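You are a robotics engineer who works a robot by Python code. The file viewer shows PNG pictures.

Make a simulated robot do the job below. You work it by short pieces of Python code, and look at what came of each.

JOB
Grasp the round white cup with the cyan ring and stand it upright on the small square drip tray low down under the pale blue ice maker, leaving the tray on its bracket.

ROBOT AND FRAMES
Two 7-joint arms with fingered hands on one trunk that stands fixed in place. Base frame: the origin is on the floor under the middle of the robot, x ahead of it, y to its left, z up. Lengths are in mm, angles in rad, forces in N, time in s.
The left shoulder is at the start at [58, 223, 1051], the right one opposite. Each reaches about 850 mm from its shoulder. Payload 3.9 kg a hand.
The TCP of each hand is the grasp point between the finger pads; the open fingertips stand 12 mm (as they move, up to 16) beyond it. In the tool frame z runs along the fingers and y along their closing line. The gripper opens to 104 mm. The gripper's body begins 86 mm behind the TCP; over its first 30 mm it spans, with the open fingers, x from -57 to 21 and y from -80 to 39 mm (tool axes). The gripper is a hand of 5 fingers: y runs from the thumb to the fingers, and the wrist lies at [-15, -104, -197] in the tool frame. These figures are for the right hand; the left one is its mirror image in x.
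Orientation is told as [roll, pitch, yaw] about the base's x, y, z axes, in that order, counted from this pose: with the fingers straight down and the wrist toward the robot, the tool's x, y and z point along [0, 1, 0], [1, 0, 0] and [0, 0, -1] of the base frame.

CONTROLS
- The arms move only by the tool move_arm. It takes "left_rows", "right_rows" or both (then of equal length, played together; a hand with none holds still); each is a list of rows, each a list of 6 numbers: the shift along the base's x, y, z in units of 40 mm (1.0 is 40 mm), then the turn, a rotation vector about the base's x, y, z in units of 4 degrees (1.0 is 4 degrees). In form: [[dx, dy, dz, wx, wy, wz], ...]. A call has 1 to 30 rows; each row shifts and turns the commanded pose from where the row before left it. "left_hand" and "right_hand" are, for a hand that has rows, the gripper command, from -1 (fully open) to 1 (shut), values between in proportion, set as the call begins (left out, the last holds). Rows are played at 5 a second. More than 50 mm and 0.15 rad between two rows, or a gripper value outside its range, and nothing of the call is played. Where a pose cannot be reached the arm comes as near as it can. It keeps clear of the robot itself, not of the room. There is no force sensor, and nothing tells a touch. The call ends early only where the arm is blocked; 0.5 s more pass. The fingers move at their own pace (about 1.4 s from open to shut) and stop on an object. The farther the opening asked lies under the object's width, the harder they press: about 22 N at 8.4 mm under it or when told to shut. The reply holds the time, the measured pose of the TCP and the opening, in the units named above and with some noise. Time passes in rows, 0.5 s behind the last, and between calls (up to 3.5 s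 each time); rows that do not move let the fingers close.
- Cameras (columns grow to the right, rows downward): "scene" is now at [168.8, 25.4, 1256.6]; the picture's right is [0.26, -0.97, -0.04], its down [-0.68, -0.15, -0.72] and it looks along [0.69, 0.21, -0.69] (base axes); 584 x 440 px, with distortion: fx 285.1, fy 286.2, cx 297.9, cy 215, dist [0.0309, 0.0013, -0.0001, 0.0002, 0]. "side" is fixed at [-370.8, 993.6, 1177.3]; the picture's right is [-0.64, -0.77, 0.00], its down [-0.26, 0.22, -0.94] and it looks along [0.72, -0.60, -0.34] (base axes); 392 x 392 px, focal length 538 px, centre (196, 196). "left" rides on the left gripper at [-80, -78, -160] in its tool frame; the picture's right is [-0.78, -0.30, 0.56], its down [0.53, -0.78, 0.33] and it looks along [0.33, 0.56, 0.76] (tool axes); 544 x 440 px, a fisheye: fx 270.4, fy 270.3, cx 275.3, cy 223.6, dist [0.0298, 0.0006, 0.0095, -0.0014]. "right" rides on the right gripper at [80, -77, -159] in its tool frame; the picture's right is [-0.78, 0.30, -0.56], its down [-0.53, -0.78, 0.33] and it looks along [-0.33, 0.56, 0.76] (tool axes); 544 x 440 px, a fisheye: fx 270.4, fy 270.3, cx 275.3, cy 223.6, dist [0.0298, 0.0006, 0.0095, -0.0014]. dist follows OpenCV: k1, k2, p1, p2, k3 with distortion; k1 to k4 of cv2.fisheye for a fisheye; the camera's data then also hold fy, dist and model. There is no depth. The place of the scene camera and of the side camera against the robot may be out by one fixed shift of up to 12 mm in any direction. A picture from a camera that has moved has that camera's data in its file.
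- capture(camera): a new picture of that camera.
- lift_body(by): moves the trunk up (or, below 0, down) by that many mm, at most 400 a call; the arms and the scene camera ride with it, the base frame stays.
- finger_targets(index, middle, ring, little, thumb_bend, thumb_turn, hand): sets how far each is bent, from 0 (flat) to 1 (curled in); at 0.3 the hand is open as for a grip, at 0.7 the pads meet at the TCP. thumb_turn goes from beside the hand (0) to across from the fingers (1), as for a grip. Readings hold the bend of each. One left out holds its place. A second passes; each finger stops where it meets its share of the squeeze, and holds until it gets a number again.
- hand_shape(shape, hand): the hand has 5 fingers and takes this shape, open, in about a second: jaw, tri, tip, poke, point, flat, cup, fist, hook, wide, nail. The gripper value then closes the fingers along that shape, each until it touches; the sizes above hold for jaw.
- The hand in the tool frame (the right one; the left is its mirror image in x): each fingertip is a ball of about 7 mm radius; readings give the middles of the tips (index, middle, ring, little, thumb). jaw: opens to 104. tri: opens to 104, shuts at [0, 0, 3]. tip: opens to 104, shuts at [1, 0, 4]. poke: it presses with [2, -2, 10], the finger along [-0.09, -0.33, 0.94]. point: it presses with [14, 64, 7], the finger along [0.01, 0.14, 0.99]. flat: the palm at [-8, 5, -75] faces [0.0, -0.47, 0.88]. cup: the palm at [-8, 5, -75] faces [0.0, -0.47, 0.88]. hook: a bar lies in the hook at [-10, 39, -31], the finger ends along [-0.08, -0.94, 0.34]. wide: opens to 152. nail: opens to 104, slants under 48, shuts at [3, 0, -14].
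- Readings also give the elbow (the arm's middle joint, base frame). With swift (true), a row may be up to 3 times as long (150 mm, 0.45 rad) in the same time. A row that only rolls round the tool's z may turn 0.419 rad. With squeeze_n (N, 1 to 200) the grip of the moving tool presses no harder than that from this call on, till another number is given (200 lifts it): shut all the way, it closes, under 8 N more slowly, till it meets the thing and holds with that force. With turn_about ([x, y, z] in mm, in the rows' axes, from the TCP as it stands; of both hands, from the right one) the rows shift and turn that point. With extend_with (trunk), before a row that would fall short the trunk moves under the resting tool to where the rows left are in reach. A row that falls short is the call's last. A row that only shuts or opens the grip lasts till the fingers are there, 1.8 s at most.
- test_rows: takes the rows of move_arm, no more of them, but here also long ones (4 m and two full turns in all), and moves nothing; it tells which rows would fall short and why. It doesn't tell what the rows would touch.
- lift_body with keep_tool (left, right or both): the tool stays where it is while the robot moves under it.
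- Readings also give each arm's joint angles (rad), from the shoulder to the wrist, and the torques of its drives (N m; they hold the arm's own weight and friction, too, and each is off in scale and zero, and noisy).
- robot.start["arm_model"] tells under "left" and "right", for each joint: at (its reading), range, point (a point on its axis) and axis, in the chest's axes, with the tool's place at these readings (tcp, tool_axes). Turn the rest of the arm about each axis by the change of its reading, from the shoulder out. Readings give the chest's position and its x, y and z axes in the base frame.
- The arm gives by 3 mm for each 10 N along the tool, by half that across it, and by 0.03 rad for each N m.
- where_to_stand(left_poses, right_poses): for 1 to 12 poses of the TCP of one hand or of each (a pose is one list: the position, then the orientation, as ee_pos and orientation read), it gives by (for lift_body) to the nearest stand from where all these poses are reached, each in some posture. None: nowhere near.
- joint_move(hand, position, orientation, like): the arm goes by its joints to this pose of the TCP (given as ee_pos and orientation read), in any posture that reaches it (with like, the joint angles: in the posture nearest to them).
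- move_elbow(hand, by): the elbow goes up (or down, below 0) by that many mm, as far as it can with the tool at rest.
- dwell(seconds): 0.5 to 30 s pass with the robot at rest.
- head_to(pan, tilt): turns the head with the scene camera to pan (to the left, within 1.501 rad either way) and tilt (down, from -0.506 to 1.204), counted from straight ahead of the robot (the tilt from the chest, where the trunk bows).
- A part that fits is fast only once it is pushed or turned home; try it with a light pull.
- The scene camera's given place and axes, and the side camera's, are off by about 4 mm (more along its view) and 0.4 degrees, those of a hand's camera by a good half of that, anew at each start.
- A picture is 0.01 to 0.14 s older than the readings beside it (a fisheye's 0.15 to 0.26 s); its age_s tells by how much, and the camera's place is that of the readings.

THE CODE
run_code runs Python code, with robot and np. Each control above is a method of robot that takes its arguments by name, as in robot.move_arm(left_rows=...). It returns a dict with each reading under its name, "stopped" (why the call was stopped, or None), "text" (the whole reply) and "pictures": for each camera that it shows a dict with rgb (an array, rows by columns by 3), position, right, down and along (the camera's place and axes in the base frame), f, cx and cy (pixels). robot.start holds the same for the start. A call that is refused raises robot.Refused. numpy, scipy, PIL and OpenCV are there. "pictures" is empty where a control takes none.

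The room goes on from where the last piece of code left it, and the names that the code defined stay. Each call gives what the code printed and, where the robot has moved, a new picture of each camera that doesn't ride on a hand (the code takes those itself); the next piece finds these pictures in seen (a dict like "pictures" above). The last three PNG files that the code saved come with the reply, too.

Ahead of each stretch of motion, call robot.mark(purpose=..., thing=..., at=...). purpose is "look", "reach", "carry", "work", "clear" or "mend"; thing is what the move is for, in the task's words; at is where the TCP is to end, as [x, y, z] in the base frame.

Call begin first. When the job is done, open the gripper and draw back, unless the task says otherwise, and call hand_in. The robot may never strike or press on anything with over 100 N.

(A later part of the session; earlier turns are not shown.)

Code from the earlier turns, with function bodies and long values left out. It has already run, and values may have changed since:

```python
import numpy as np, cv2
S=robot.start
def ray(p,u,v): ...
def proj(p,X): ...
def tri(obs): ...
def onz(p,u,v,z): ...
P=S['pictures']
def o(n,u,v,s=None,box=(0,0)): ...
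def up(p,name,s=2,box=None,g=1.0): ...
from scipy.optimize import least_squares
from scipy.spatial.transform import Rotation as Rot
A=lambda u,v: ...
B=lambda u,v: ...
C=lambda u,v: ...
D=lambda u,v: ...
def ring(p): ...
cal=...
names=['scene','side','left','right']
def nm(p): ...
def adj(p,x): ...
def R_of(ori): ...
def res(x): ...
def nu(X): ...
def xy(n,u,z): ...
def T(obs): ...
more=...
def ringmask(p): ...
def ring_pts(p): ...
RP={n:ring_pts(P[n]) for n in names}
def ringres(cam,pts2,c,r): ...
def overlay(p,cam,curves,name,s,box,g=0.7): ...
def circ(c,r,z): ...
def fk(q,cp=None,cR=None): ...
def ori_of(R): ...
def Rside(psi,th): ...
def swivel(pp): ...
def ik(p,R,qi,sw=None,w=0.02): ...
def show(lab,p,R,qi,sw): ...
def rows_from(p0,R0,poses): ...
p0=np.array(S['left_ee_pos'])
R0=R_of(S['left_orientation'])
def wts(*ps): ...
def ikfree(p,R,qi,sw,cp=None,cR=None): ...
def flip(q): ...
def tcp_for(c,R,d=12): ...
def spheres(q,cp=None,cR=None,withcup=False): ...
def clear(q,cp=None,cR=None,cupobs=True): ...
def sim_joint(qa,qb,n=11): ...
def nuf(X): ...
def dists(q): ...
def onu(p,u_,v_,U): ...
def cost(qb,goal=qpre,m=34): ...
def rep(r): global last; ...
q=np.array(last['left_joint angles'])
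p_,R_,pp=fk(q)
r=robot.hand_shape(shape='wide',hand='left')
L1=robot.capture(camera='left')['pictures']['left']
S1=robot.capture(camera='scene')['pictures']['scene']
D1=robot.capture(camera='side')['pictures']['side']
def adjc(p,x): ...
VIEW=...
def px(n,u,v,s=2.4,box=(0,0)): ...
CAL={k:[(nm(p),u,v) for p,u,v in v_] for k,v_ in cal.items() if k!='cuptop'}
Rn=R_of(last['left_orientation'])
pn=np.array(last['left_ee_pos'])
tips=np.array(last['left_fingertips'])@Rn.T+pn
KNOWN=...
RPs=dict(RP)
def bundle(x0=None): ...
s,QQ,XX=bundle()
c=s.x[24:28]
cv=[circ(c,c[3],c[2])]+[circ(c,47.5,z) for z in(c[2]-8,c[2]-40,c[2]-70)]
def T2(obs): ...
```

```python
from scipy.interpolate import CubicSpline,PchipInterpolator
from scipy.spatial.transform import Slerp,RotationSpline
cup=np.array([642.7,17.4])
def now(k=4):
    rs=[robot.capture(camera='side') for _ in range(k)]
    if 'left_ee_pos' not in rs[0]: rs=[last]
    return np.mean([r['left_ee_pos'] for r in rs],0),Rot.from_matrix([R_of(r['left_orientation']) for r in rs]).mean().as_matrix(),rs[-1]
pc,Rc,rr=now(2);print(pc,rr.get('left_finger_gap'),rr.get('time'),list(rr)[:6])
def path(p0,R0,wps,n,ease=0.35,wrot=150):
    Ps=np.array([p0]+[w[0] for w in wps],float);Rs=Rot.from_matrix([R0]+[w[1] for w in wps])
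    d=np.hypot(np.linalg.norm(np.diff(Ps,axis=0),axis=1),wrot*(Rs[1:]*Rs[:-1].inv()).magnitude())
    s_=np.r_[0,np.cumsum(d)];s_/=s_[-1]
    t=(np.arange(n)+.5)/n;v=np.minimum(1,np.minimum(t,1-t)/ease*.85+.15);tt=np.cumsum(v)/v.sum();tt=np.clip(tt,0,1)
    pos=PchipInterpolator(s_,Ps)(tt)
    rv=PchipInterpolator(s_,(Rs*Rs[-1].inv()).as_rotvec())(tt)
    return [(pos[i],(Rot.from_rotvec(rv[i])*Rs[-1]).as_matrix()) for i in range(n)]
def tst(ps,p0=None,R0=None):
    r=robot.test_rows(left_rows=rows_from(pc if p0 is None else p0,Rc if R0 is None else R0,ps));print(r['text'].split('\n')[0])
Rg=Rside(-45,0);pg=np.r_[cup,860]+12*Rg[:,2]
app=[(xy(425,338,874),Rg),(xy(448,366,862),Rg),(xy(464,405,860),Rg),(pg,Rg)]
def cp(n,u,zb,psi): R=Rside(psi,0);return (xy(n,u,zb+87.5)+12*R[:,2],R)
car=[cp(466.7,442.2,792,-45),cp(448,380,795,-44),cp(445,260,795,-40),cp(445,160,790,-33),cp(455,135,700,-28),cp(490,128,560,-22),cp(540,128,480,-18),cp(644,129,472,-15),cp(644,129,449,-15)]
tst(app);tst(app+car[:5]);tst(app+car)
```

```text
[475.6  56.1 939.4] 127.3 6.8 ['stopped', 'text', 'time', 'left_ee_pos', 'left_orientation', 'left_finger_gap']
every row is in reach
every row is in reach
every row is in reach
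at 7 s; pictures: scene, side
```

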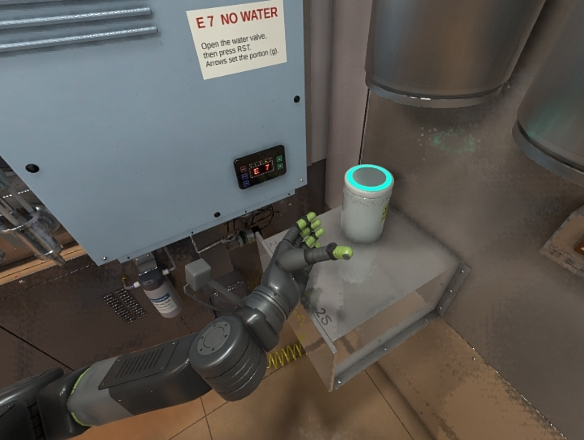

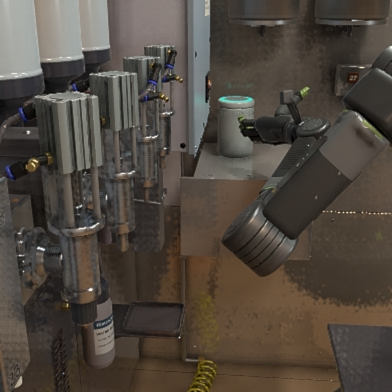

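```python
def jac(q,cp_=None,cR=None):
    p,R,pp=fk(q,cp_,cR);J=np.zeros((6,7))
    for i in range(7):
        dq=np.zeros(7);dq[i]=1e-5;p2,R2,_=fk(q+dq,cp_,cR)
        J[:3,i]=(p2-p)/1e-5/1000;J[3:,i]=Rot.from_matrix(R2@R.T).as_rotvec()/1e-5
    return p,R,pp,J
def follow(q,ps,W=np.ones(7),cp_=None,cR=None):
    out=[];q=q.copy()
    for pt,Rt in ps:
        for it in range(12):
            p,R,pp,J=jac(q,cp_,cR);e=np.r_[(pt-p)/1000,Rot.from_matrix(Rt@R.T).as_rotvec()]
            if np.linalg.norm(e)<1e-5:break
            dq=W*(np.linalg.pinv(J*W)@e);q=q+dq*min(1,0.05/np.abs(dq).max())
        out.append(q.copy())
    return out
def showq(qs,step=1,cupobs=True,cp_=None,cR=None):
    for q in qs[step-1::step]:
        p,R,pp=fk(q,cp_,cR);print(nu(p).round(0),q.round(2),'sw',round(swivel(pp)),'elb',nu(pp[3]).round(0),clear(q,cp_,cR,cupobs=cupobs))
chest_p=np.array(last['chest position']);chest_R=np.array(last['chest axes']).T
qn=np.array(last['left_joint angles'])
qs=follow(qn,path(pc,Rc,app,16));showq(qs,2)
qs2=follow(qs[-1],path(pg,Rg,car,40));showq(qs2,2,False)
```

```text
[379. 297. 931.] [ 0.56  0.67 -0.96  2.37  2.58  1.01  0.08] sw -39 elb [ 415. -172.  811.] [('shelf', (64, 'hand')), ('ice', (74, 'hand')), ('cup', (75, 'hand'))]
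[387. 302. 915.] [ 0.6   0.67 -1.01  2.34  2.52  1.07 -0.06] sw -38 elb [ 419. -166.  814.] [('shelf', (61, 'hand')), ('ice', (63, 'hand')), ('cup', (75, 'hand'))]
[403. 316. 894.] [ 0.64  0.65 -1.06  2.25  2.46  1.11 -0.19] sw -36 elb [ 424. -154.  816.] [('ice', (46, 'hand')), ('shelf', (56, 'hand')), ('cup', (66, 'hand'))]
[424. 337. 875.] [ 0.68  0.63 -1.07  2.12  2.44  1.07 -0.22] sw -35 elb [ 427. -140.  817.] [('ice', (25, 'hand')), ('shelf', (44, 'hand')), ('cup', (51, 'hand'))]
[452. 372. 862.] [ 0.74  0.57 -1.06  1.96  2.45  0.97 -0.17] sw -35 elb [ 429. -116.  818.] [('ice', (7, 'hand')), ('shelf', (26, 'hand')), ('cup', (32, 'hand'))]
[466. 412. 860.] [ 0.81  0.48 -1.06  1.8   2.46  0.92 -0.17] sw -36 elb [427. -80. 819.] [('ice', (9, 'hand')), ('cup', (17, 'hand')), ('shelf', (23, 'fore'))]
[468. 440. 860.] [ 0.85  0.41 -1.07  1.7   2.46  0.9  -0.16] sw -37 elb [423. -54. 820.] [('cup', (2, 'hand')), ('shelf', (22, 'fore')), ('ice', (26, 'hand'))]
[467. 454. 860.] [ 0.87  0.37 -1.07  1.65  2.46  0.89 -0.16] sw -38 elb [419. -40. 821.] [('cup', (-12, 'hand')), ('shelf', (21, 'fore')), ('ice', (31, 'hand'))]
[467. 454. 874.] [ 0.89  0.37 -1.07  1.68  2.5   0.91 -0.2 ] sw -38 elb [424. -38. 826.] [('ice', (24, 'hand')), ('shelf', (33, 'fore')), ('pumps', (73, 'elbow'))]
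[466. 451. 880.] [ 0.9   0.38 -1.07  1.7   2.52  0.92 -0.22] sw -38 elb [426. -40. 827.] [('ice', (22, 'hand')), ('shelf', (38, 'fore')), ('pumps', (70, 'elbow'))]
[458. 428. 882.] [ 0.86  0.43 -1.07  1.81  2.52  0.97 -0.23] sw -37 elb [428. -59. 824.] [('ice', (20, 'hand')), ('shelf', (44, 'fore')), ('pumps', (70, 'elbow'))]
[448. 390. 882.] [ 0.8   0.51 -1.06  1.95  2.5   1.03 -0.24] sw -37 elb [430. -91. 820.] [('ice', (14, 'hand')), ('shelf', (46, 'hand')), ('pumps', (70, 'elbow'))]
[445. 353. 882.] [ 0.73  0.6  -1.06  2.07  2.48  1.07 -0.23] sw -35 elb [ 431. -124.  820.] [('ice', (6, 'hand')), ('shelf', (47, 'hand')), ('pumps', (68, 'elbow'))]
[445. 308. 882.] [ 0.65  0.71 -1.04  2.19  2.44  1.12 -0.2 ] sw -32 elb [ 433. -165.  827.] [('ice', (4, 'hand')), ('shelf', (52, 'hand')), ('pumps', (64, 'elbow'))]
[446. 255. 882.] [ 0.55  0.84 -1.02  2.32  2.38  1.17 -0.15] sw -28 elb [ 431. -212.  841.] [('ice', (4, 'hand')), ('shelf', (55, 'hand')), ('pumps', (59, 'elbow'))]
[445. 194. 880.] [ 0.4   0.98 -1.01  2.44  2.27  1.26 -0.06] sw -21 elb [ 425. -262.  864.] [('ice', (5, 'hand')), ('pumps', (59, 'elbow')), ('shelf', (81, 'hand'))]
[450. 163. 866.] [ 0.32  1.04 -1.01  2.45  2.18  1.31  0.03] sw -17 elb [ 419. -284.  875.] [('ice', (4, 'hand')), ('pumps', (63, 'elbow')), ('chute', (87, 'hand'))]
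[456. 149. 805.] [ 0.24  0.99 -1.06  2.28  2.02  1.32  0.18] sw -16 elb [ 403. -288.  860.] [('shelf', (55, 'hand')), ('ice', (60, 'hand')), ('motor', (79, 'hand'))]
[466. 142. 750.] [ 0.21  0.93 -1.09  2.1   1.93  1.32  0.31] sw -16 elb [ 389. -282.  842.] [('shelf', (51, 'hand')), ('tab750', (60, 'elbow')), ('tab800', (71, 'elbow'))]
[479. 140. 696.] [ 0.21  0.84 -1.1   1.89  1.87  1.31  0.43] sw -17 elb [ 376. -268.  821.] [('tab750', (43, 'elbow')), ('shelf', (51, 'hand')), ('tab700', (54, 'fore'))]
[496. 139. 645.] [ 0.23  0.75 -1.11  1.66  1.83  1.3   0.56] sw -17 elb [ 365. -248.  801.] [('tab700', (35, 'fore')), ('tab750', (36, 'elbow')), ('chute', (46, 'hand'))]
[520. 138. 592.] [ 0.27  0.64 -1.12  1.39  1.79  1.28  0.72] sw -16 elb [ 354. -219.  781.] [('tab700', (32, 'fore')), ('chute', (41, 'hand')), ('shelf', (47, 'hand'))]
[548. 139. 567.] [ 0.32  0.58 -1.12  1.2   1.78  1.24  0.82] sw -14 elb [ 352. -196.  773.] [('tab700', (37, 'elbow')), ('shelf', (45, 'hand')), ('chute', (53, 'hand'))]
[592. 139. 564.] [ 0.38  0.57 -1.1   1.09  1.8   1.18  0.88] sw -11 elb [ 364. -181.  776.] [('shelf', (44, 'hand')), ('tray', (50, 'hand')), ('tab700', (52, 'elbow'))]
[632. 139. 563.] [ 0.45  0.56 -1.1   0.97  1.8   1.11  0.95] sw -9 elb [ 374. -165.  778.] [('shelf', (42, 'hand')), ('tray', (48, 'hand')), ('chute', (57, 'hand'))]
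[649. 139. 561.] [ 0.48  0.54 -1.1   0.89  1.79  1.09  0.99] sw -8 elb [ 377. -154.  779.] [('shelf', (42, 'hand')), ('filter', (44, 'hand')), ('tray', (45, 'hand'))]
[650. 139. 551.] [ 0.5   0.5  -1.11  0.81  1.76  1.09  1.04] sw -8 elb [ 373. -143.  775.] [('tray', (35, 'hand')), ('shelf', (44, 'hand')), ('filter', (44, 'hand'))]
[650. 139. 536.] [ 0.52  0.44 -1.14  0.68  1.73  1.09  1.12] sw -7 elb [ 367. -125.  770.] [('tray', (21, 'hand')), ('filter', (44, 'hand')), ('shelf', (50, 'hand'))]
at 7 s; pictures: none, as the robot has not moved
```

```python
CMD=[pc.copy(),Rc.copy()]
def go(ps,**kw):
    rows=rows_from(CMD[0],CMD[1],ps)
    a=np.array(rows);assert np.linalg.norm(a[:,:3],axis=1).max()*40<50 and np.linalg.norm(a[:,3:],axis=1).max()*np.radians(4)<0.15
    r=robot.move_arm(left_rows=rows,**kw);CMD[0],CMD[1]=np.array(ps[-1][0]),ps[-1][1]
    rep(r);q=np.array(r['left_joint angles']);cp_=np.array(r['chest position']);cR=np.array(r['chest axes']).T
    print(' swivel',round(swivel(fk(q,cp_,cR)[2]),1),'pos err',(np.array(r['left_ee_pos'])-CMD[0]).round(1),'rot err deg',np.degrees(Rot.from_matrix(R_of(r['left_orientation'])@CMD[1].T).as_rotvec()).round(2))
    tail=r['text'].splitlines()[-1]
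    if not tail.startswith('head pan'): print(tail)
    return r
robot.mark(purpose='reach',thing='white cup with the cyan ring',at=[float(v) for v in pg])
r=go(path(pc,Rc,[(xy(425,338,874),Rg)],8,ease=0.3),left_hand=-0.72)
L2=robot.capture(camera='left')['pictures']['left'];up(L2,'a.png',2.4,None,0.8)
```

```text
stopped None t 9.8 tcp [539.0, 63.7, 875.2] [426.2 336.1 875.2] ori [-1.573, 0.002, 0.783] gap 130.4
 q [0.677, 0.634, -1.059, 2.124, 2.445, 1.052, -0.216] elbow [197.4, 402.4, 814.1] [ 424.1 -145.   814.1] tau [9.72, 4.24, 5.85, 5.18, -1.18, -0.3, -0.25]
 chest [18.7, -0.5, 1057.8] [0.9862, 0.0002, -0.1657] right [307.8, -342.3, 1024.2] tips [[-5.7, 72.0, -5.0], [12.0, 72.9, -5.2], [28.1, 73.2, -7.8], [43.3, 68.4, -28.2], [0.0, -73.3, -5.6]] [0.22, 0.23, 0.21, 0.13, 0.0, 1.0]
 swivel -35.0 pos err [-0.5  2.2  1.2] rot err deg [-0.17 -0.01 -0.14]
at 10 s; pictures: scene, side, a.png
```

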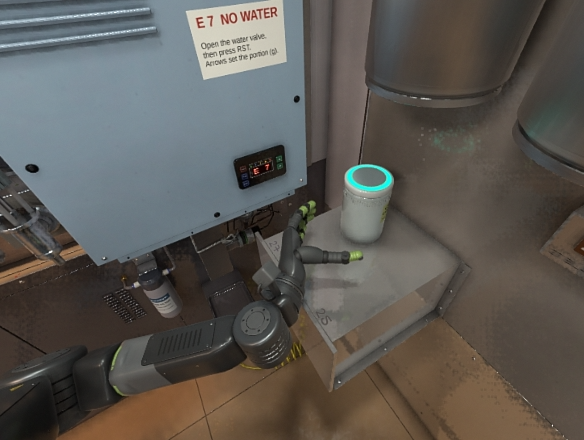

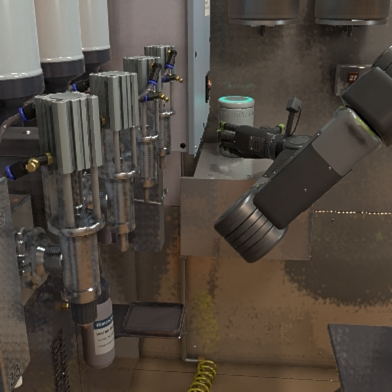

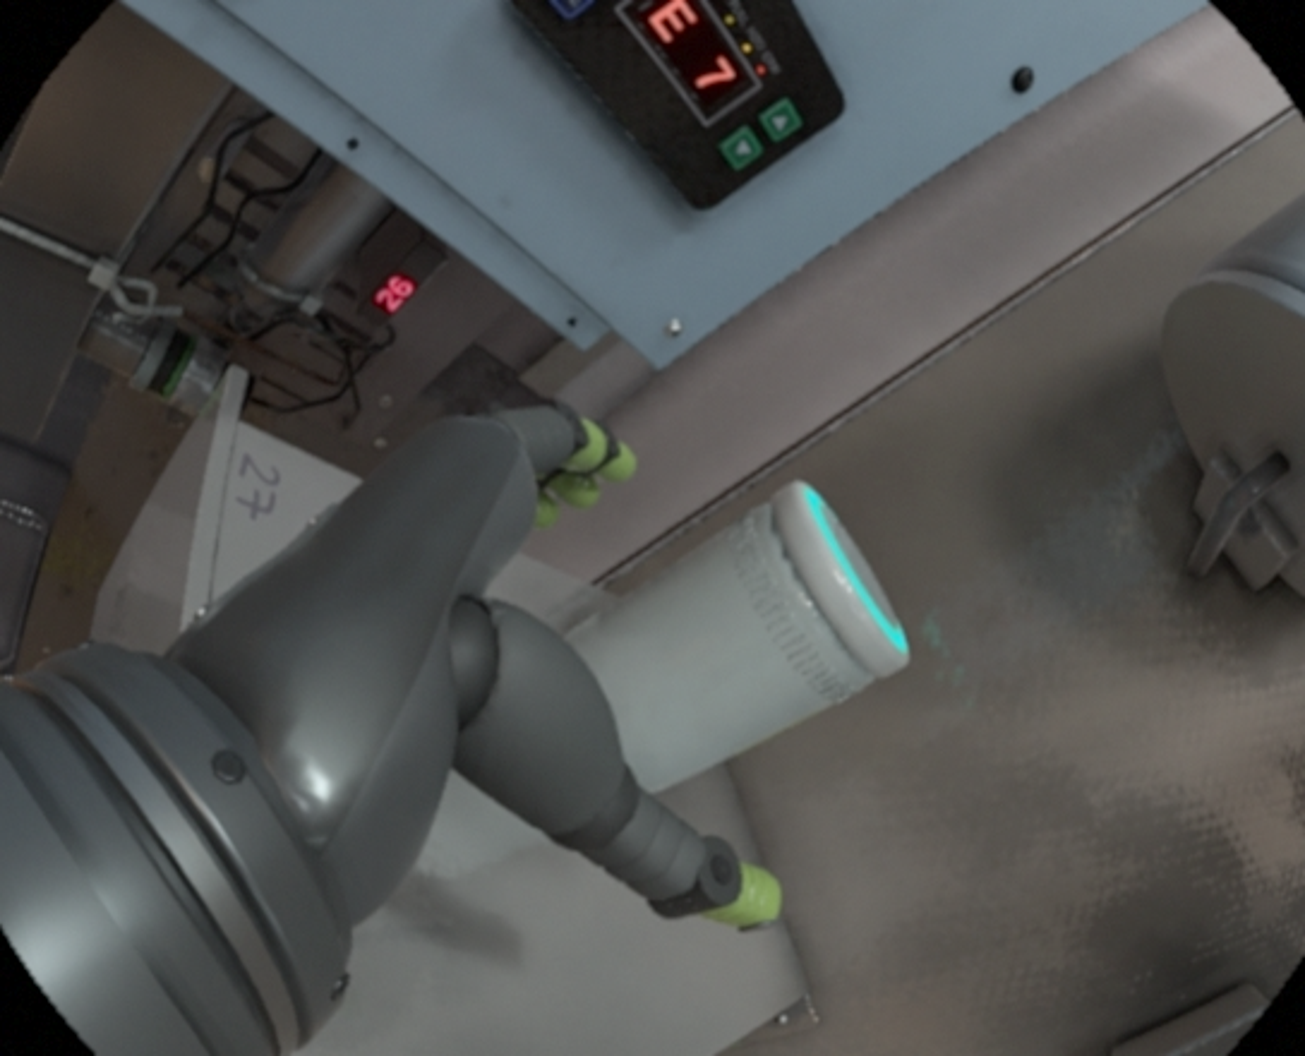

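```python
offs={n:s.x[6*i:6*i+6] for i,n in enumerate(names)}
def cam(p,n): return adjc(p,offs[n])
S2=seen['scene'];pn=np.array(last['left_ee_pos']);Rn=R_of(last['left_orientation'])
cc=pn-12*Rn[:,2]
overlay(S2,cam(S2,'scene'),[circ(cc,47.7,pn[2]),circ(cup,47.7,860),circ(cup,42.2,921.6)],'b.png',7,(250,160,410,310))
overlay(L2,cam(L2,'left'),[circ(cup,47.7,z) for z in(913,880,860,830)]+[circ(cc,47.7,pn[2])],'a.png',5,(150,150,400,400))
```

```text
at 10 s; pictures: b.png, a.png
```

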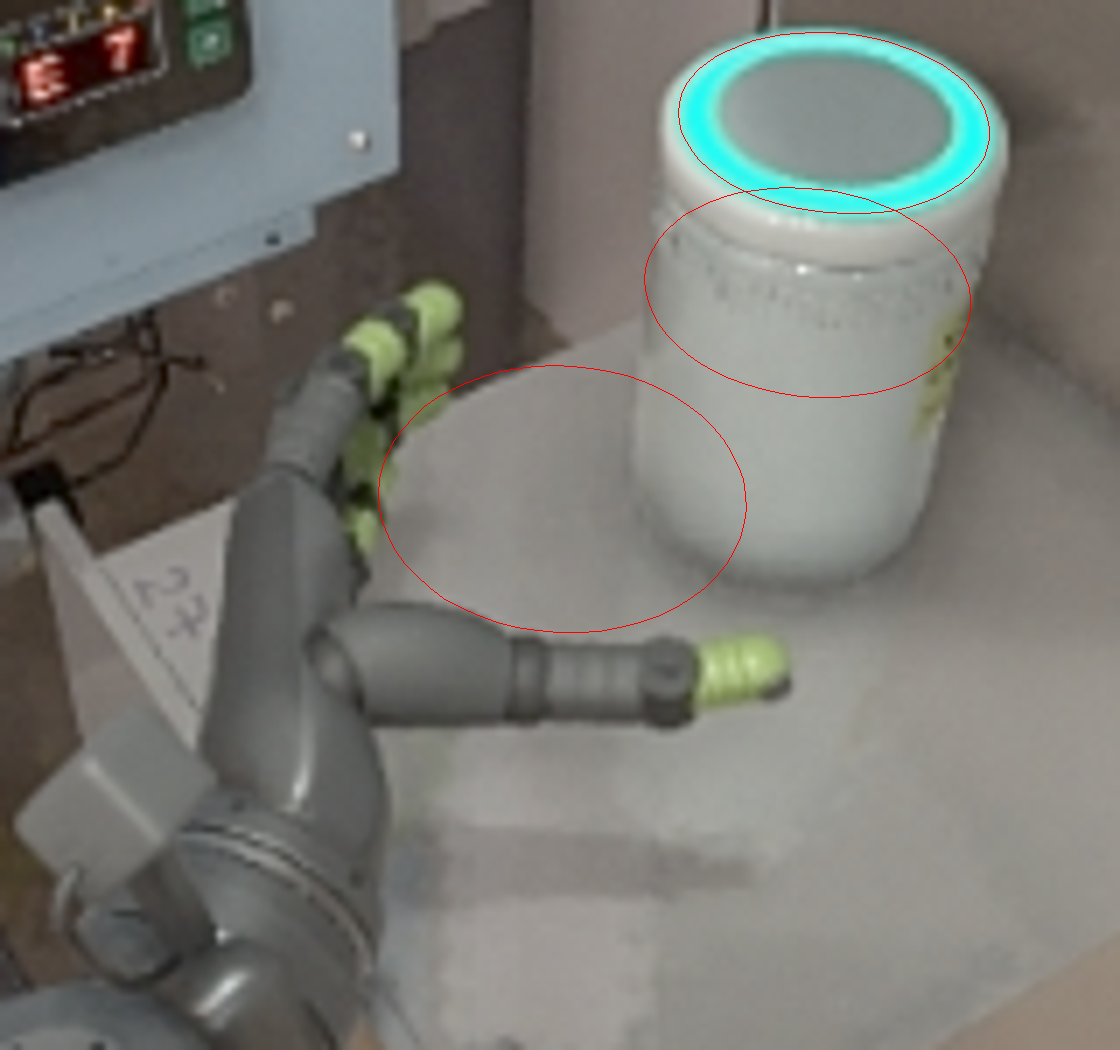

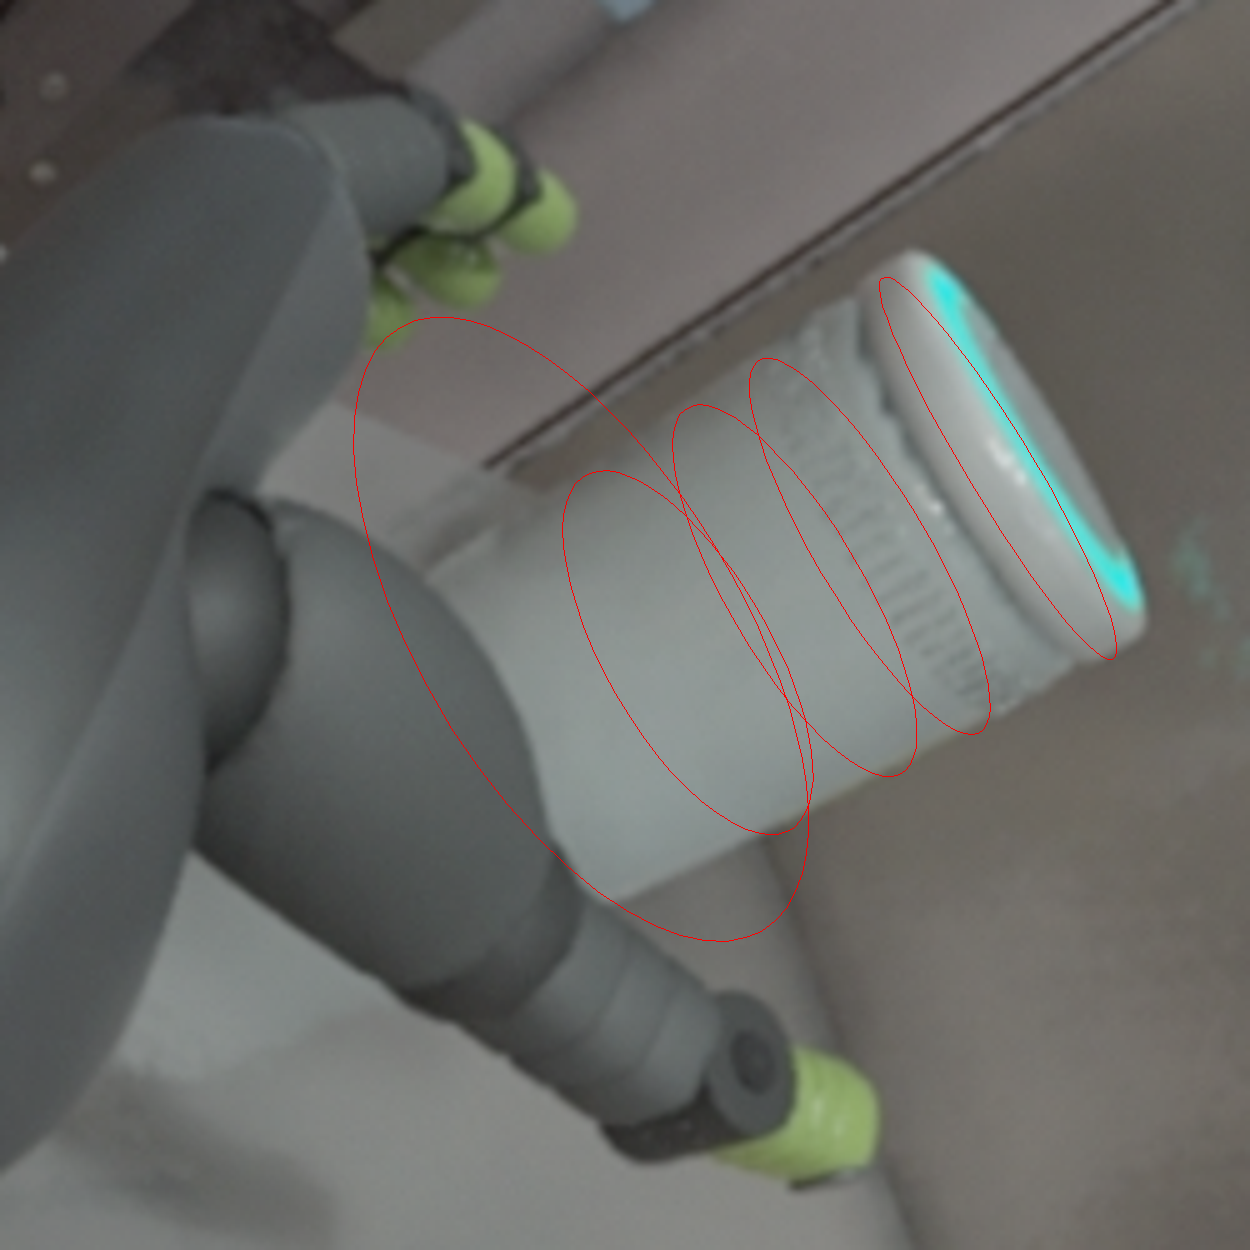

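```python
def tcirc(p,R,zc,x=0,r=47.7,yc=0):
    t=np.linspace(0,2*np.pi,80);return np.c_[np.full_like(t,x),yc+r*np.cos(t),zc+r*np.sin(t)]@R.T+p
overlay(P['scene'],QQ['scene'],[tcirc(p0,R0,-4),tcirc(p0,R0,-12)],'a.png',6,(0,80,180,290),0.6)
print(proj(QQ['scene'],np.array(S['left_fingertips'])@R0.T+p0))
```

```text
[[141.78681297 180.47555104]
 [130.63400802 179.42604095]
 [117.00238208 174.28666736]
 [ 95.89995423 160.53951583]
 [ 51.40727363 256.96685868]]
at 10 s; pictures: a.png
```

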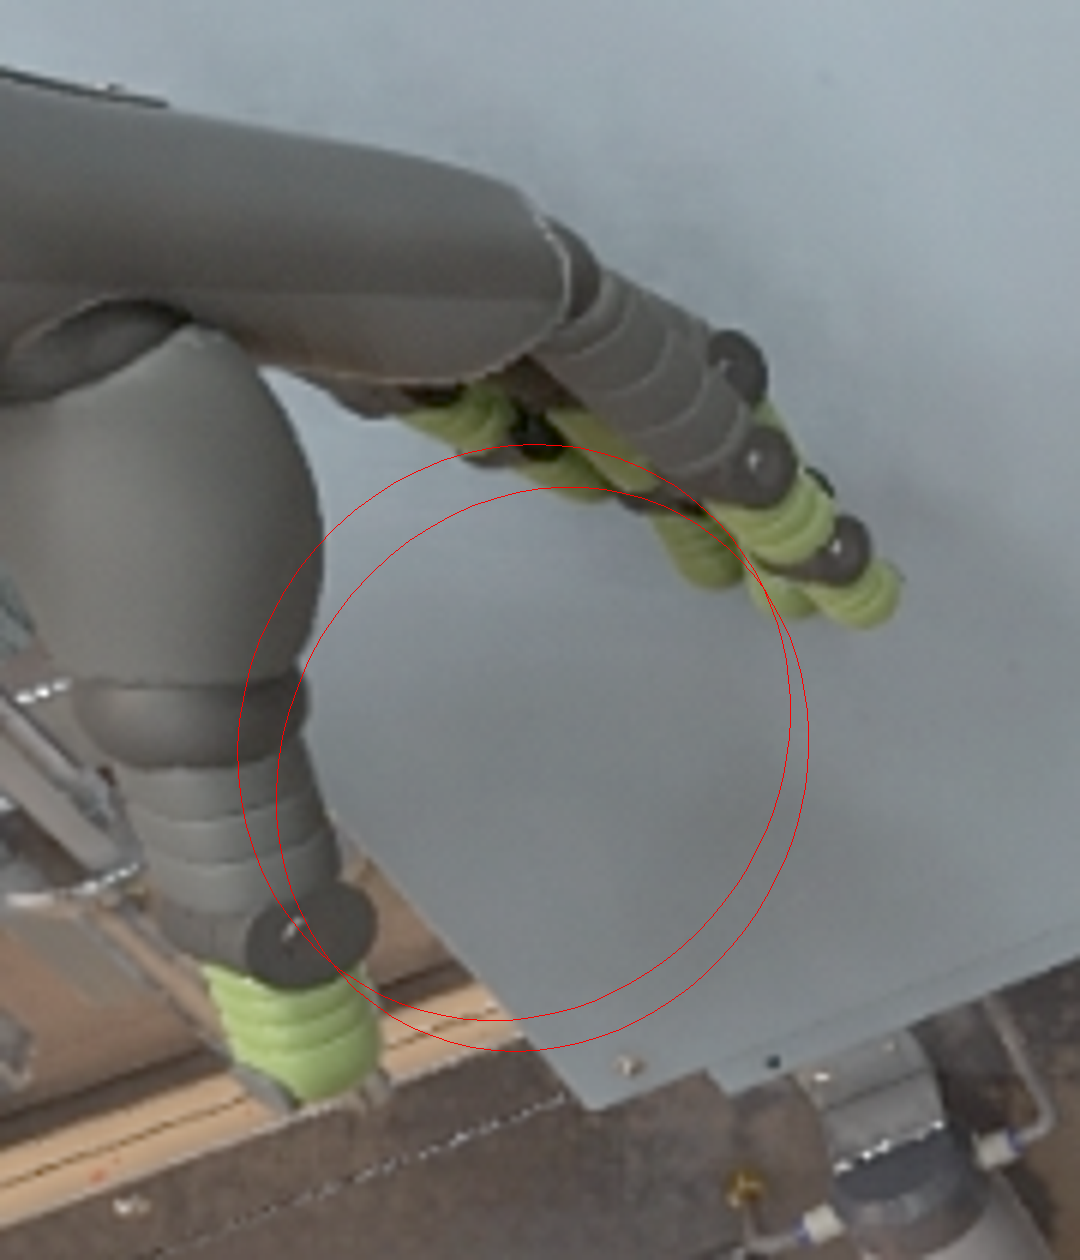

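```python
def ontool(camr,u,v,p,R,x):
    o_,d=ray(camr,u,v);o_=(o_-p)@R;d=d@R;return (o_+d*(x-o_[0])/d[0]).round(1)
print('jaw 104')
for lab,uv,x in(('th tip',(315,1055),0),('th IP',(311,936),0),('th MCP',(190,715),0),('th CMC',(120,370),0),('ix tip',(862,597),-6),('ix DIP',(832,552),-6),('ix PIP',(750,467),-7),('ix MCP',(545,290),-8)):
    _,u,v=px('s',*uv,6,(0,80));print(lab,ontool(QQ['scene'],u,v,p0,R0,x))
print('wide 130')
for lab,uv,x in(('th tip',(762,665),0),('th IP',(668,682),0),('th MCP',(525,680),0),('th CMC',(340,665),0),('ix tip',(435,310),-6),('ix DIP',(400,325),-6),('ix PIP',(350,372),-7),('ix MCP',(295,480),-8)):
    _,u,v=px('s',*uv,7,(250,160));print(lab,ontool(cam(S2,'scene'),u,v,pn,Rn,x))
print('tri jaw')
for lab,a,b in(('th IP',(311,936),(728,822)),('th MCP',(190,715),(625,775)),('ix DIP',(832,552),(633,492)),('ix PIP',(750,467),(590,482))):
    X,e=tri([(QQ['scene'],*px('s',*a,6,(0,80))[1:]),(QQ['left'],*px('l',*b)[1:])]);print(lab,((X-p0)@R0).round(1),e)
up(P['left'],'a.png',6,(170,150,350,380),0.7)
```

```text
jaw 104
th tip [  0.  -57.5   1.7]
th IP [  0.  -47.  -13.3]
th MCP [  0.  -38.8 -49. ]
th CMC [  0.  -17.5 -88.9]
ix tip [-6.  61.3  3.2]
ix DIP [-6.  60.  -8.4]
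ix PIP [ -7.   52.2 -32.3]
ix MCP [ -8.   34.4 -75. ]
wide 130
th tip [  0.  -73.   -4.5]
th IP [  0.  -65.2 -26.4]
th MCP [  0.  -46.6 -54.8]
th CMC [  0.  -18.9 -90. ]
ix tip [-6.  72.2 -5.1]
ix DIP [ -6.   72.2 -16.8]
ix PIP [ -7.   62.4 -38.9]
ix MCP [ -8.   34.1 -72.2]
tri jaw
th IP [ -9.6 -52.7 -20.5] [1.5, 1.5]
th MCP [ -6.9 -41.9 -52.8] [0.0, 0.0]
ix DIP [-11.9  54.  -12.4] [1.0, 1.0]
ix PIP [ -9.6  49.  -33.6] [1.1, 1.1]
at 10 s; pictures: a.png
```

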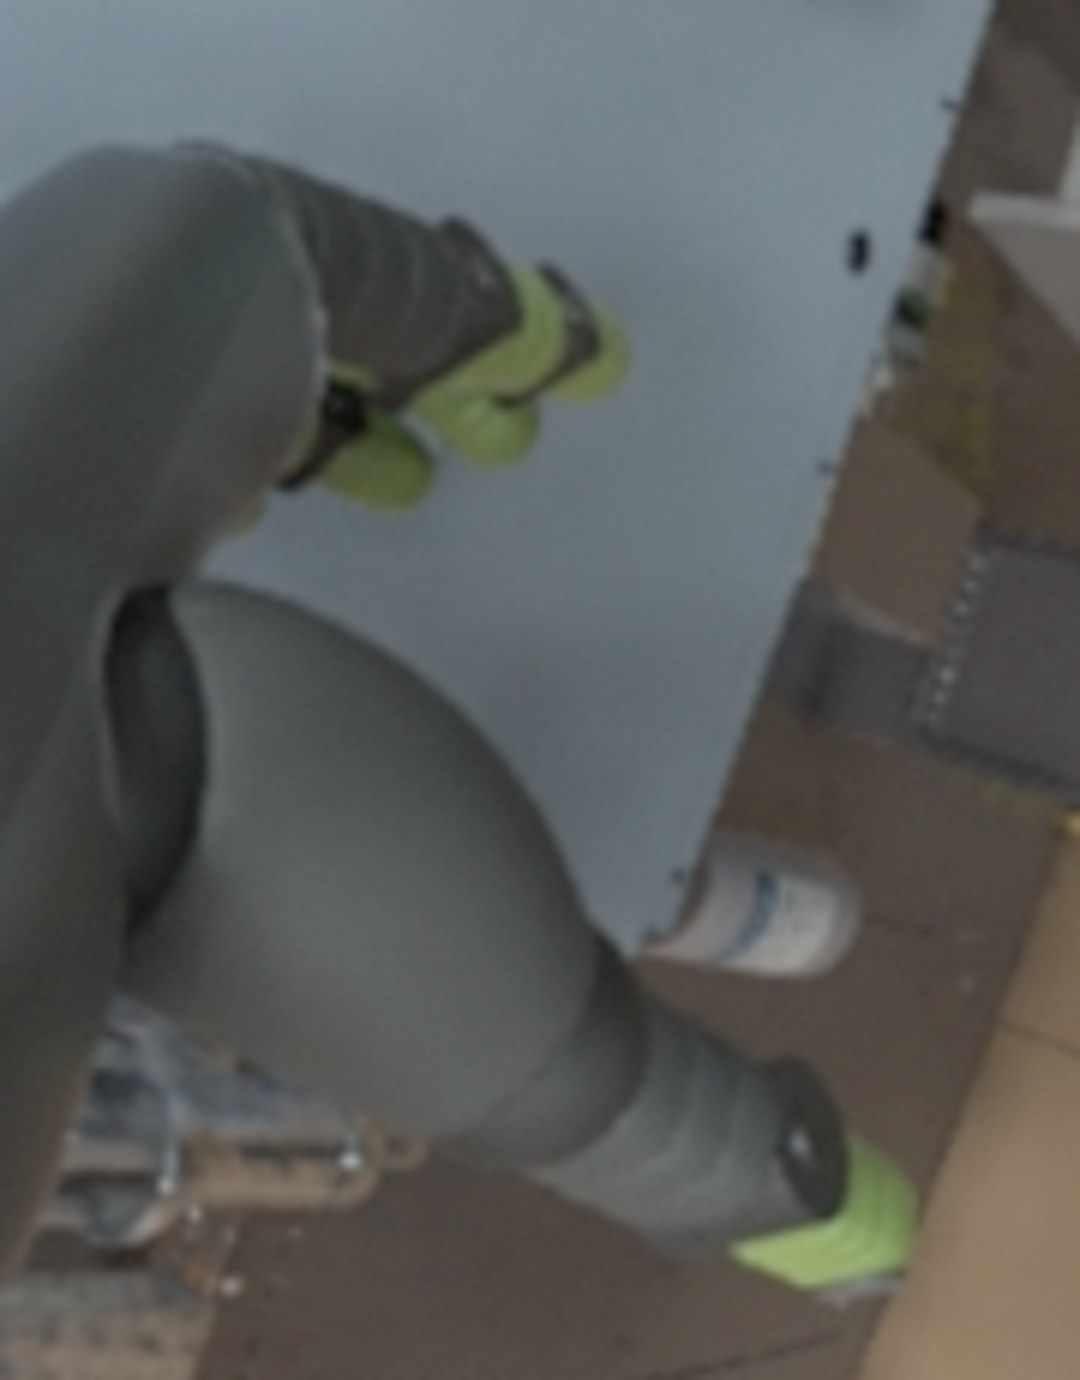

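```python
CMD[0]=CMD[0]+[0,1.5,0.7]
pc,Rc=CMD[0].copy(),CMD[1].copy()
pg=np.r_[cup,859]
def cp(n,u,zb,psi): R=Rside(psi,0);return (xy(n,u,zb+86.5),R)
app=[(xy(449,366,863),Rg),(xy(464,402,859),Rg),(pg,Rg)]
car=[cp(466.7,442.2,790,-45),cp(449,380,792,-44),cp(447,260,792,-40),cp(448,162,787,-33),cp(455,135,700,-28),cp(490,128,560,-22),cp(540,128,480,-18),cp(644,129,472,-15),cp(644,129,449,-15)]
tst(app+car)
qs=follow(np.array(last['left_joint angles']),path(pc,Rc,app,9));showq(qs,1)
```

```text
every row is in reach
[430. 341. 873.] [ 0.68  0.62 -1.06  2.1   2.44  1.05 -0.21] sw -35 elb [ 426. -139.  816.] [('ice', (20, 'hand')), ('shelf', (41, 'hand')), ('cup', (50, 'hand'))]
[436. 348. 869.] [ 0.69  0.61 -1.06  2.06  2.44  1.02 -0.2 ] sw -35 elb [ 427. -134.  816.] [('ice', (14, 'hand')), ('shelf', (35, 'hand')), ('cup', (45, 'hand'))]
[445. 360. 864.] [ 0.71  0.59 -1.06  2.01  2.44  0.99 -0.19] sw -35 elb [ 427. -126.  816.] [('ice', (10, 'hand')), ('shelf', (29, 'hand')), ('cup', (38, 'hand'))]
[454. 375. 861.] [ 0.74  0.56 -1.05  1.94  2.45  0.96 -0.18] sw -35 elb [ 428. -113.  817.] [('ice', (7, 'hand')), ('shelf', (25, 'hand')), ('cup', (31, 'hand'))]
[461. 393. 859.] [ 0.77  0.52 -1.05  1.87  2.45  0.93 -0.17] sw -36 elb [427. -98. 817.] [('ice', (8, 'hand')), ('shelf', (23, 'hand')), ('cup', (23, 'hand'))]
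[466. 411. 859.] [ 0.8   0.48 -1.06  1.81  2.46  0.92 -0.17] sw -37 elb [426. -82. 817.] [('ice', (9, 'hand')), ('cup', (18, 'hand')), ('shelf', (22, 'fore'))]
[467. 426. 859.] [ 0.83  0.44 -1.06  1.75  2.46  0.9  -0.17] sw -37 elb [424. -67. 818.] [('cup', (12, 'hand')), ('ice', (19, 'hand')), ('shelf', (21, 'fore'))]
[467. 437. 859.] [ 0.84  0.41 -1.06  1.71  2.46  0.9  -0.17] sw -38 elb [422. -57. 818.] [('cup', (5, 'hand')), ('shelf', (21, 'fore')), ('ice', (26, 'hand'))]
[467. 442. 859.] [ 0.85  0.4  -1.06  1.69  2.46  0.89 -0.17] sw -38 elb [420. -52. 818.] [('cup', (0, 'hand')), ('shelf', (21, 'fore')), ('ice', (28, 'hand'))]
at 10 s; pictures: scene, side
```

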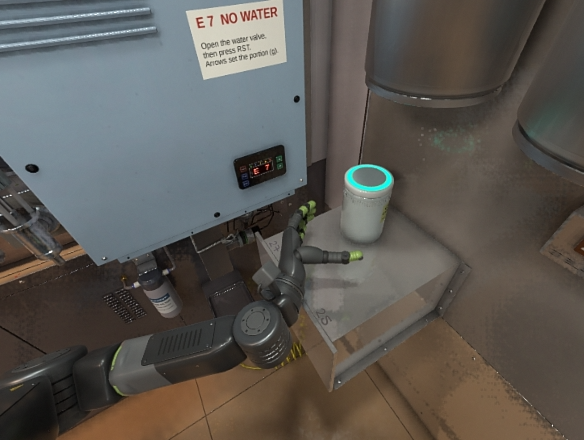

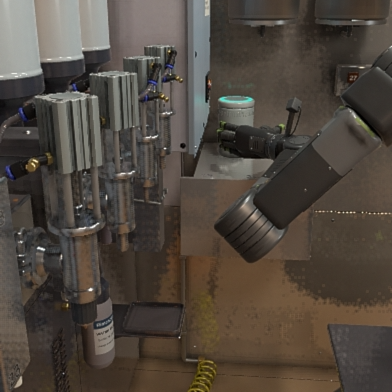

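```python
r=go(path(pc,Rc,app,9))
L3=robot.capture(camera='left')['pictures']['left'];S3=robot.capture(camera='scene')['pictures']['scene']
pn=np.array(last['left_ee_pos']);Rn=R_of(last['left_orientation'])
overlay(S3,cam(S3,'scene'),[circ(pn,47.7,pn[2]),circ(cup,42.2,921.6)],'b.png',7,(280,140,430,290))
overlay(L3,cam(L3,'left'),[circ(cup,47.7,z) for z in(913,859)],'a.png',2.4,(0,0,544,440))
```

```text
stopped None t 12.1 tcp [643.3, 17.8, 859.0] [467.5 442.3 859. ] ori [-1.573, 0.002, 0.781] gap 130.4
 q [0.84, 0.396, -1.045, 1.696, 2.461, 0.88, -0.182] elbow [258.9, 332.7, 815.3] [418.3 -52.2 815.3] tau [13.45, 1.57, 6.2, 5.17, -1.2, -0.24, -0.25]
 chest [19.2, -2.0, 1057.6] [0.9861, 0.0002, -0.1661] right [308.7, -342.2, 1024.1] tips [[-5.7, 72.0, -5.0], [12.0, 72.9, -5.2], [28.1, 73.2, -7.8], [43.3, 68.4, -28.2], [0.0, -73.3, -5.6]] [0.22, 0.23, 0.21, 0.13, 0.0, 1.0]
 swivel -38.8 pos err [0.6 0.4 0. ] rot err deg [-0.17 -0.01 -0.25]
at 12 s; pictures: scene, side, b.png, a.png
```

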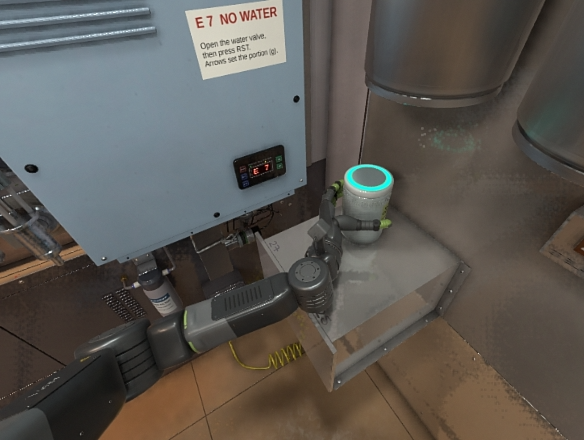

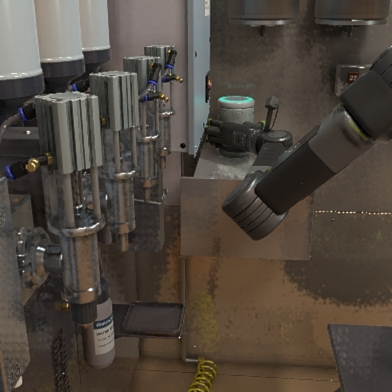

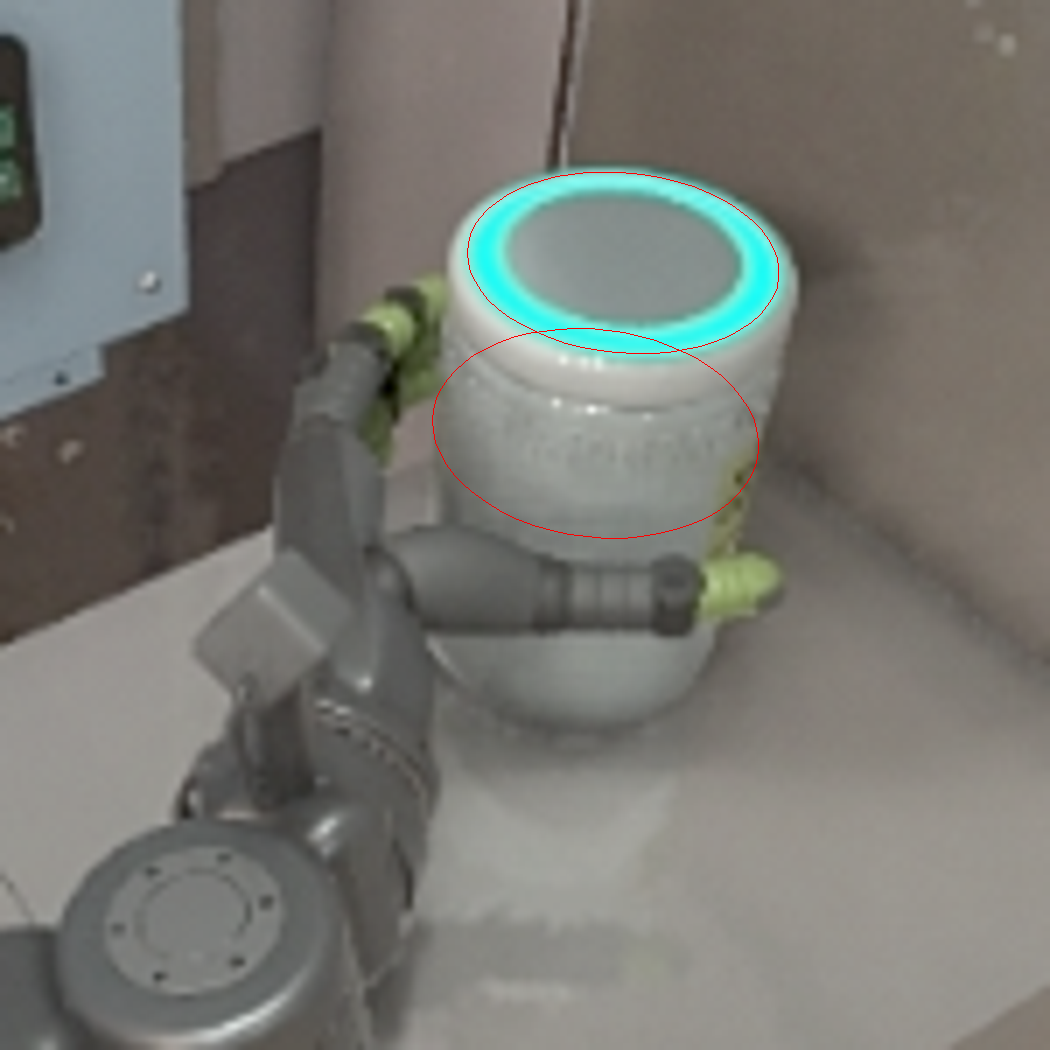

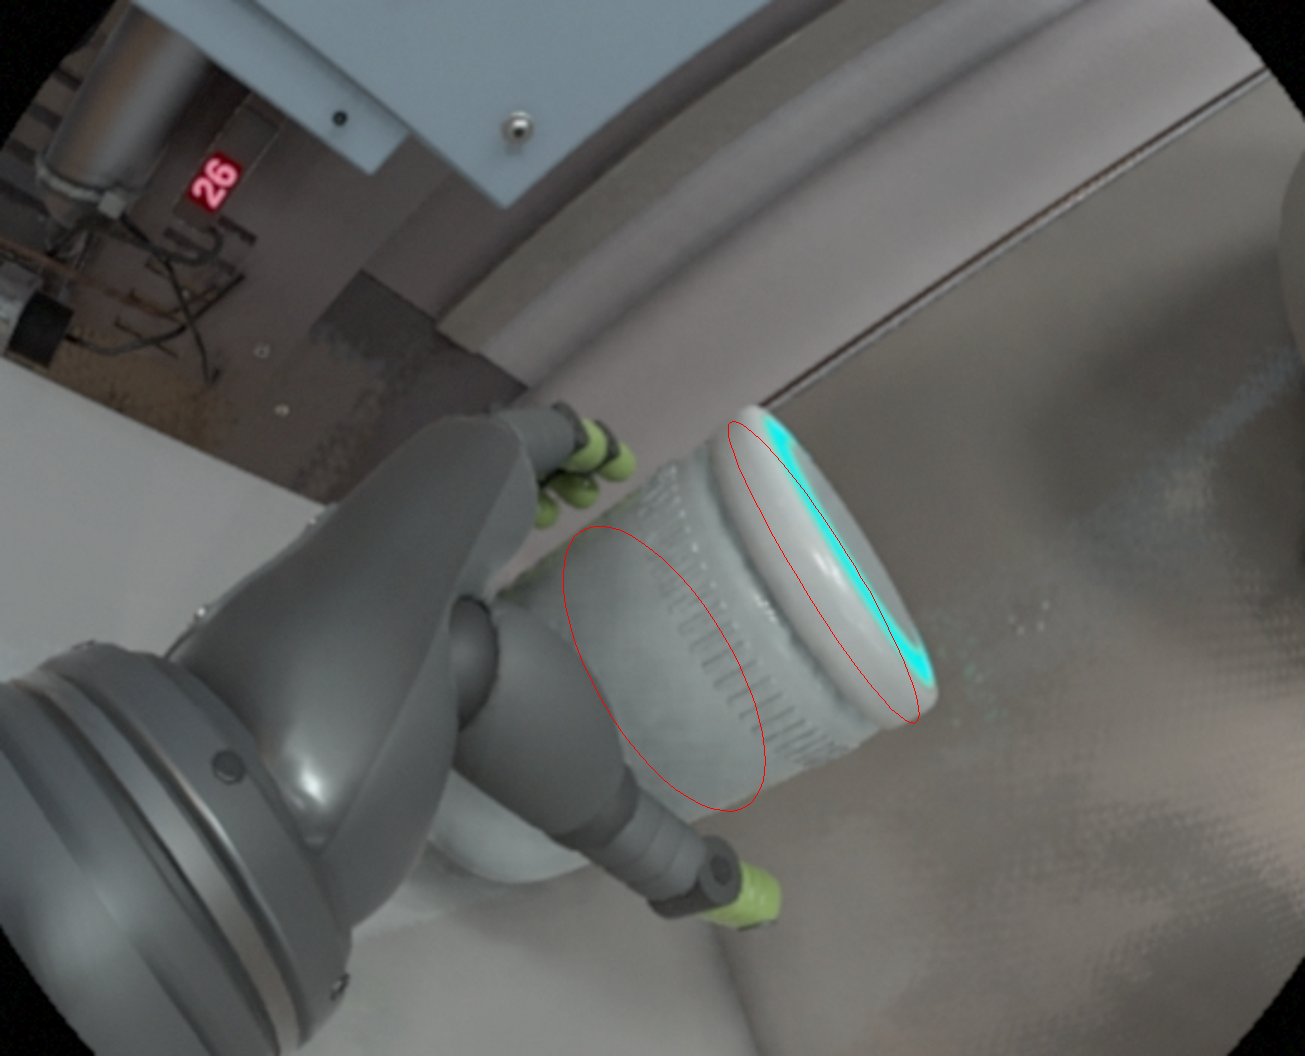

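```python
tau0=last['left_joint torques']
r=go([(CMD[0],CMD[1])],left_hand=1.0)
L4=robot.capture(camera='left')['pictures']['left'];S4=robot.capture(camera='scene')['pictures']['scene']
overlay(S4,cam(S4,'scene'),[circ(cup,42.2,921.6)],'b.png',7,(280,140,430,290))
overlay(L4,cam(L4,'left'),[circ(cup,47.7,z) for z in(913,859)],'a.png',4,(150,140,420,420))
```

```text
stopped None t 14.1 tcp [643.6, 17.9, 859.0] [467.8 442.4 859. ] ori [-1.572, 0.0, 0.783] gap 92.5
 q [0.84, 0.396, -1.045, 1.695, 2.461, 0.88, -0.182] elbow [257.7, 333.5, 815.9] [418.  -53.6 815.9] tau [13.63, 1.36, 6.23, 5.25, -1.09, -0.09, -0.24]
 chest [19.2, -1.9, 1057.6] [0.9861, 0.0002, -0.1661] right [308.7, -342.2, 1024.1] tips [[-5.4, 50.9, 5.5], [11.7, 49.8, 4.4], [26.6, 49.5, 0.6], [42.7, 48.7, -15.3], [0.4, -52.2, 4.0]] [0.36, 0.37, 0.37, 0.39, 0.33, 0.98]
 swivel -38.8 pos err [0.9 0.5 0. ] rot err deg [-0.05 -0.05 -0.14]
at 14 s; pictures: scene, side, b.png, a.png
```

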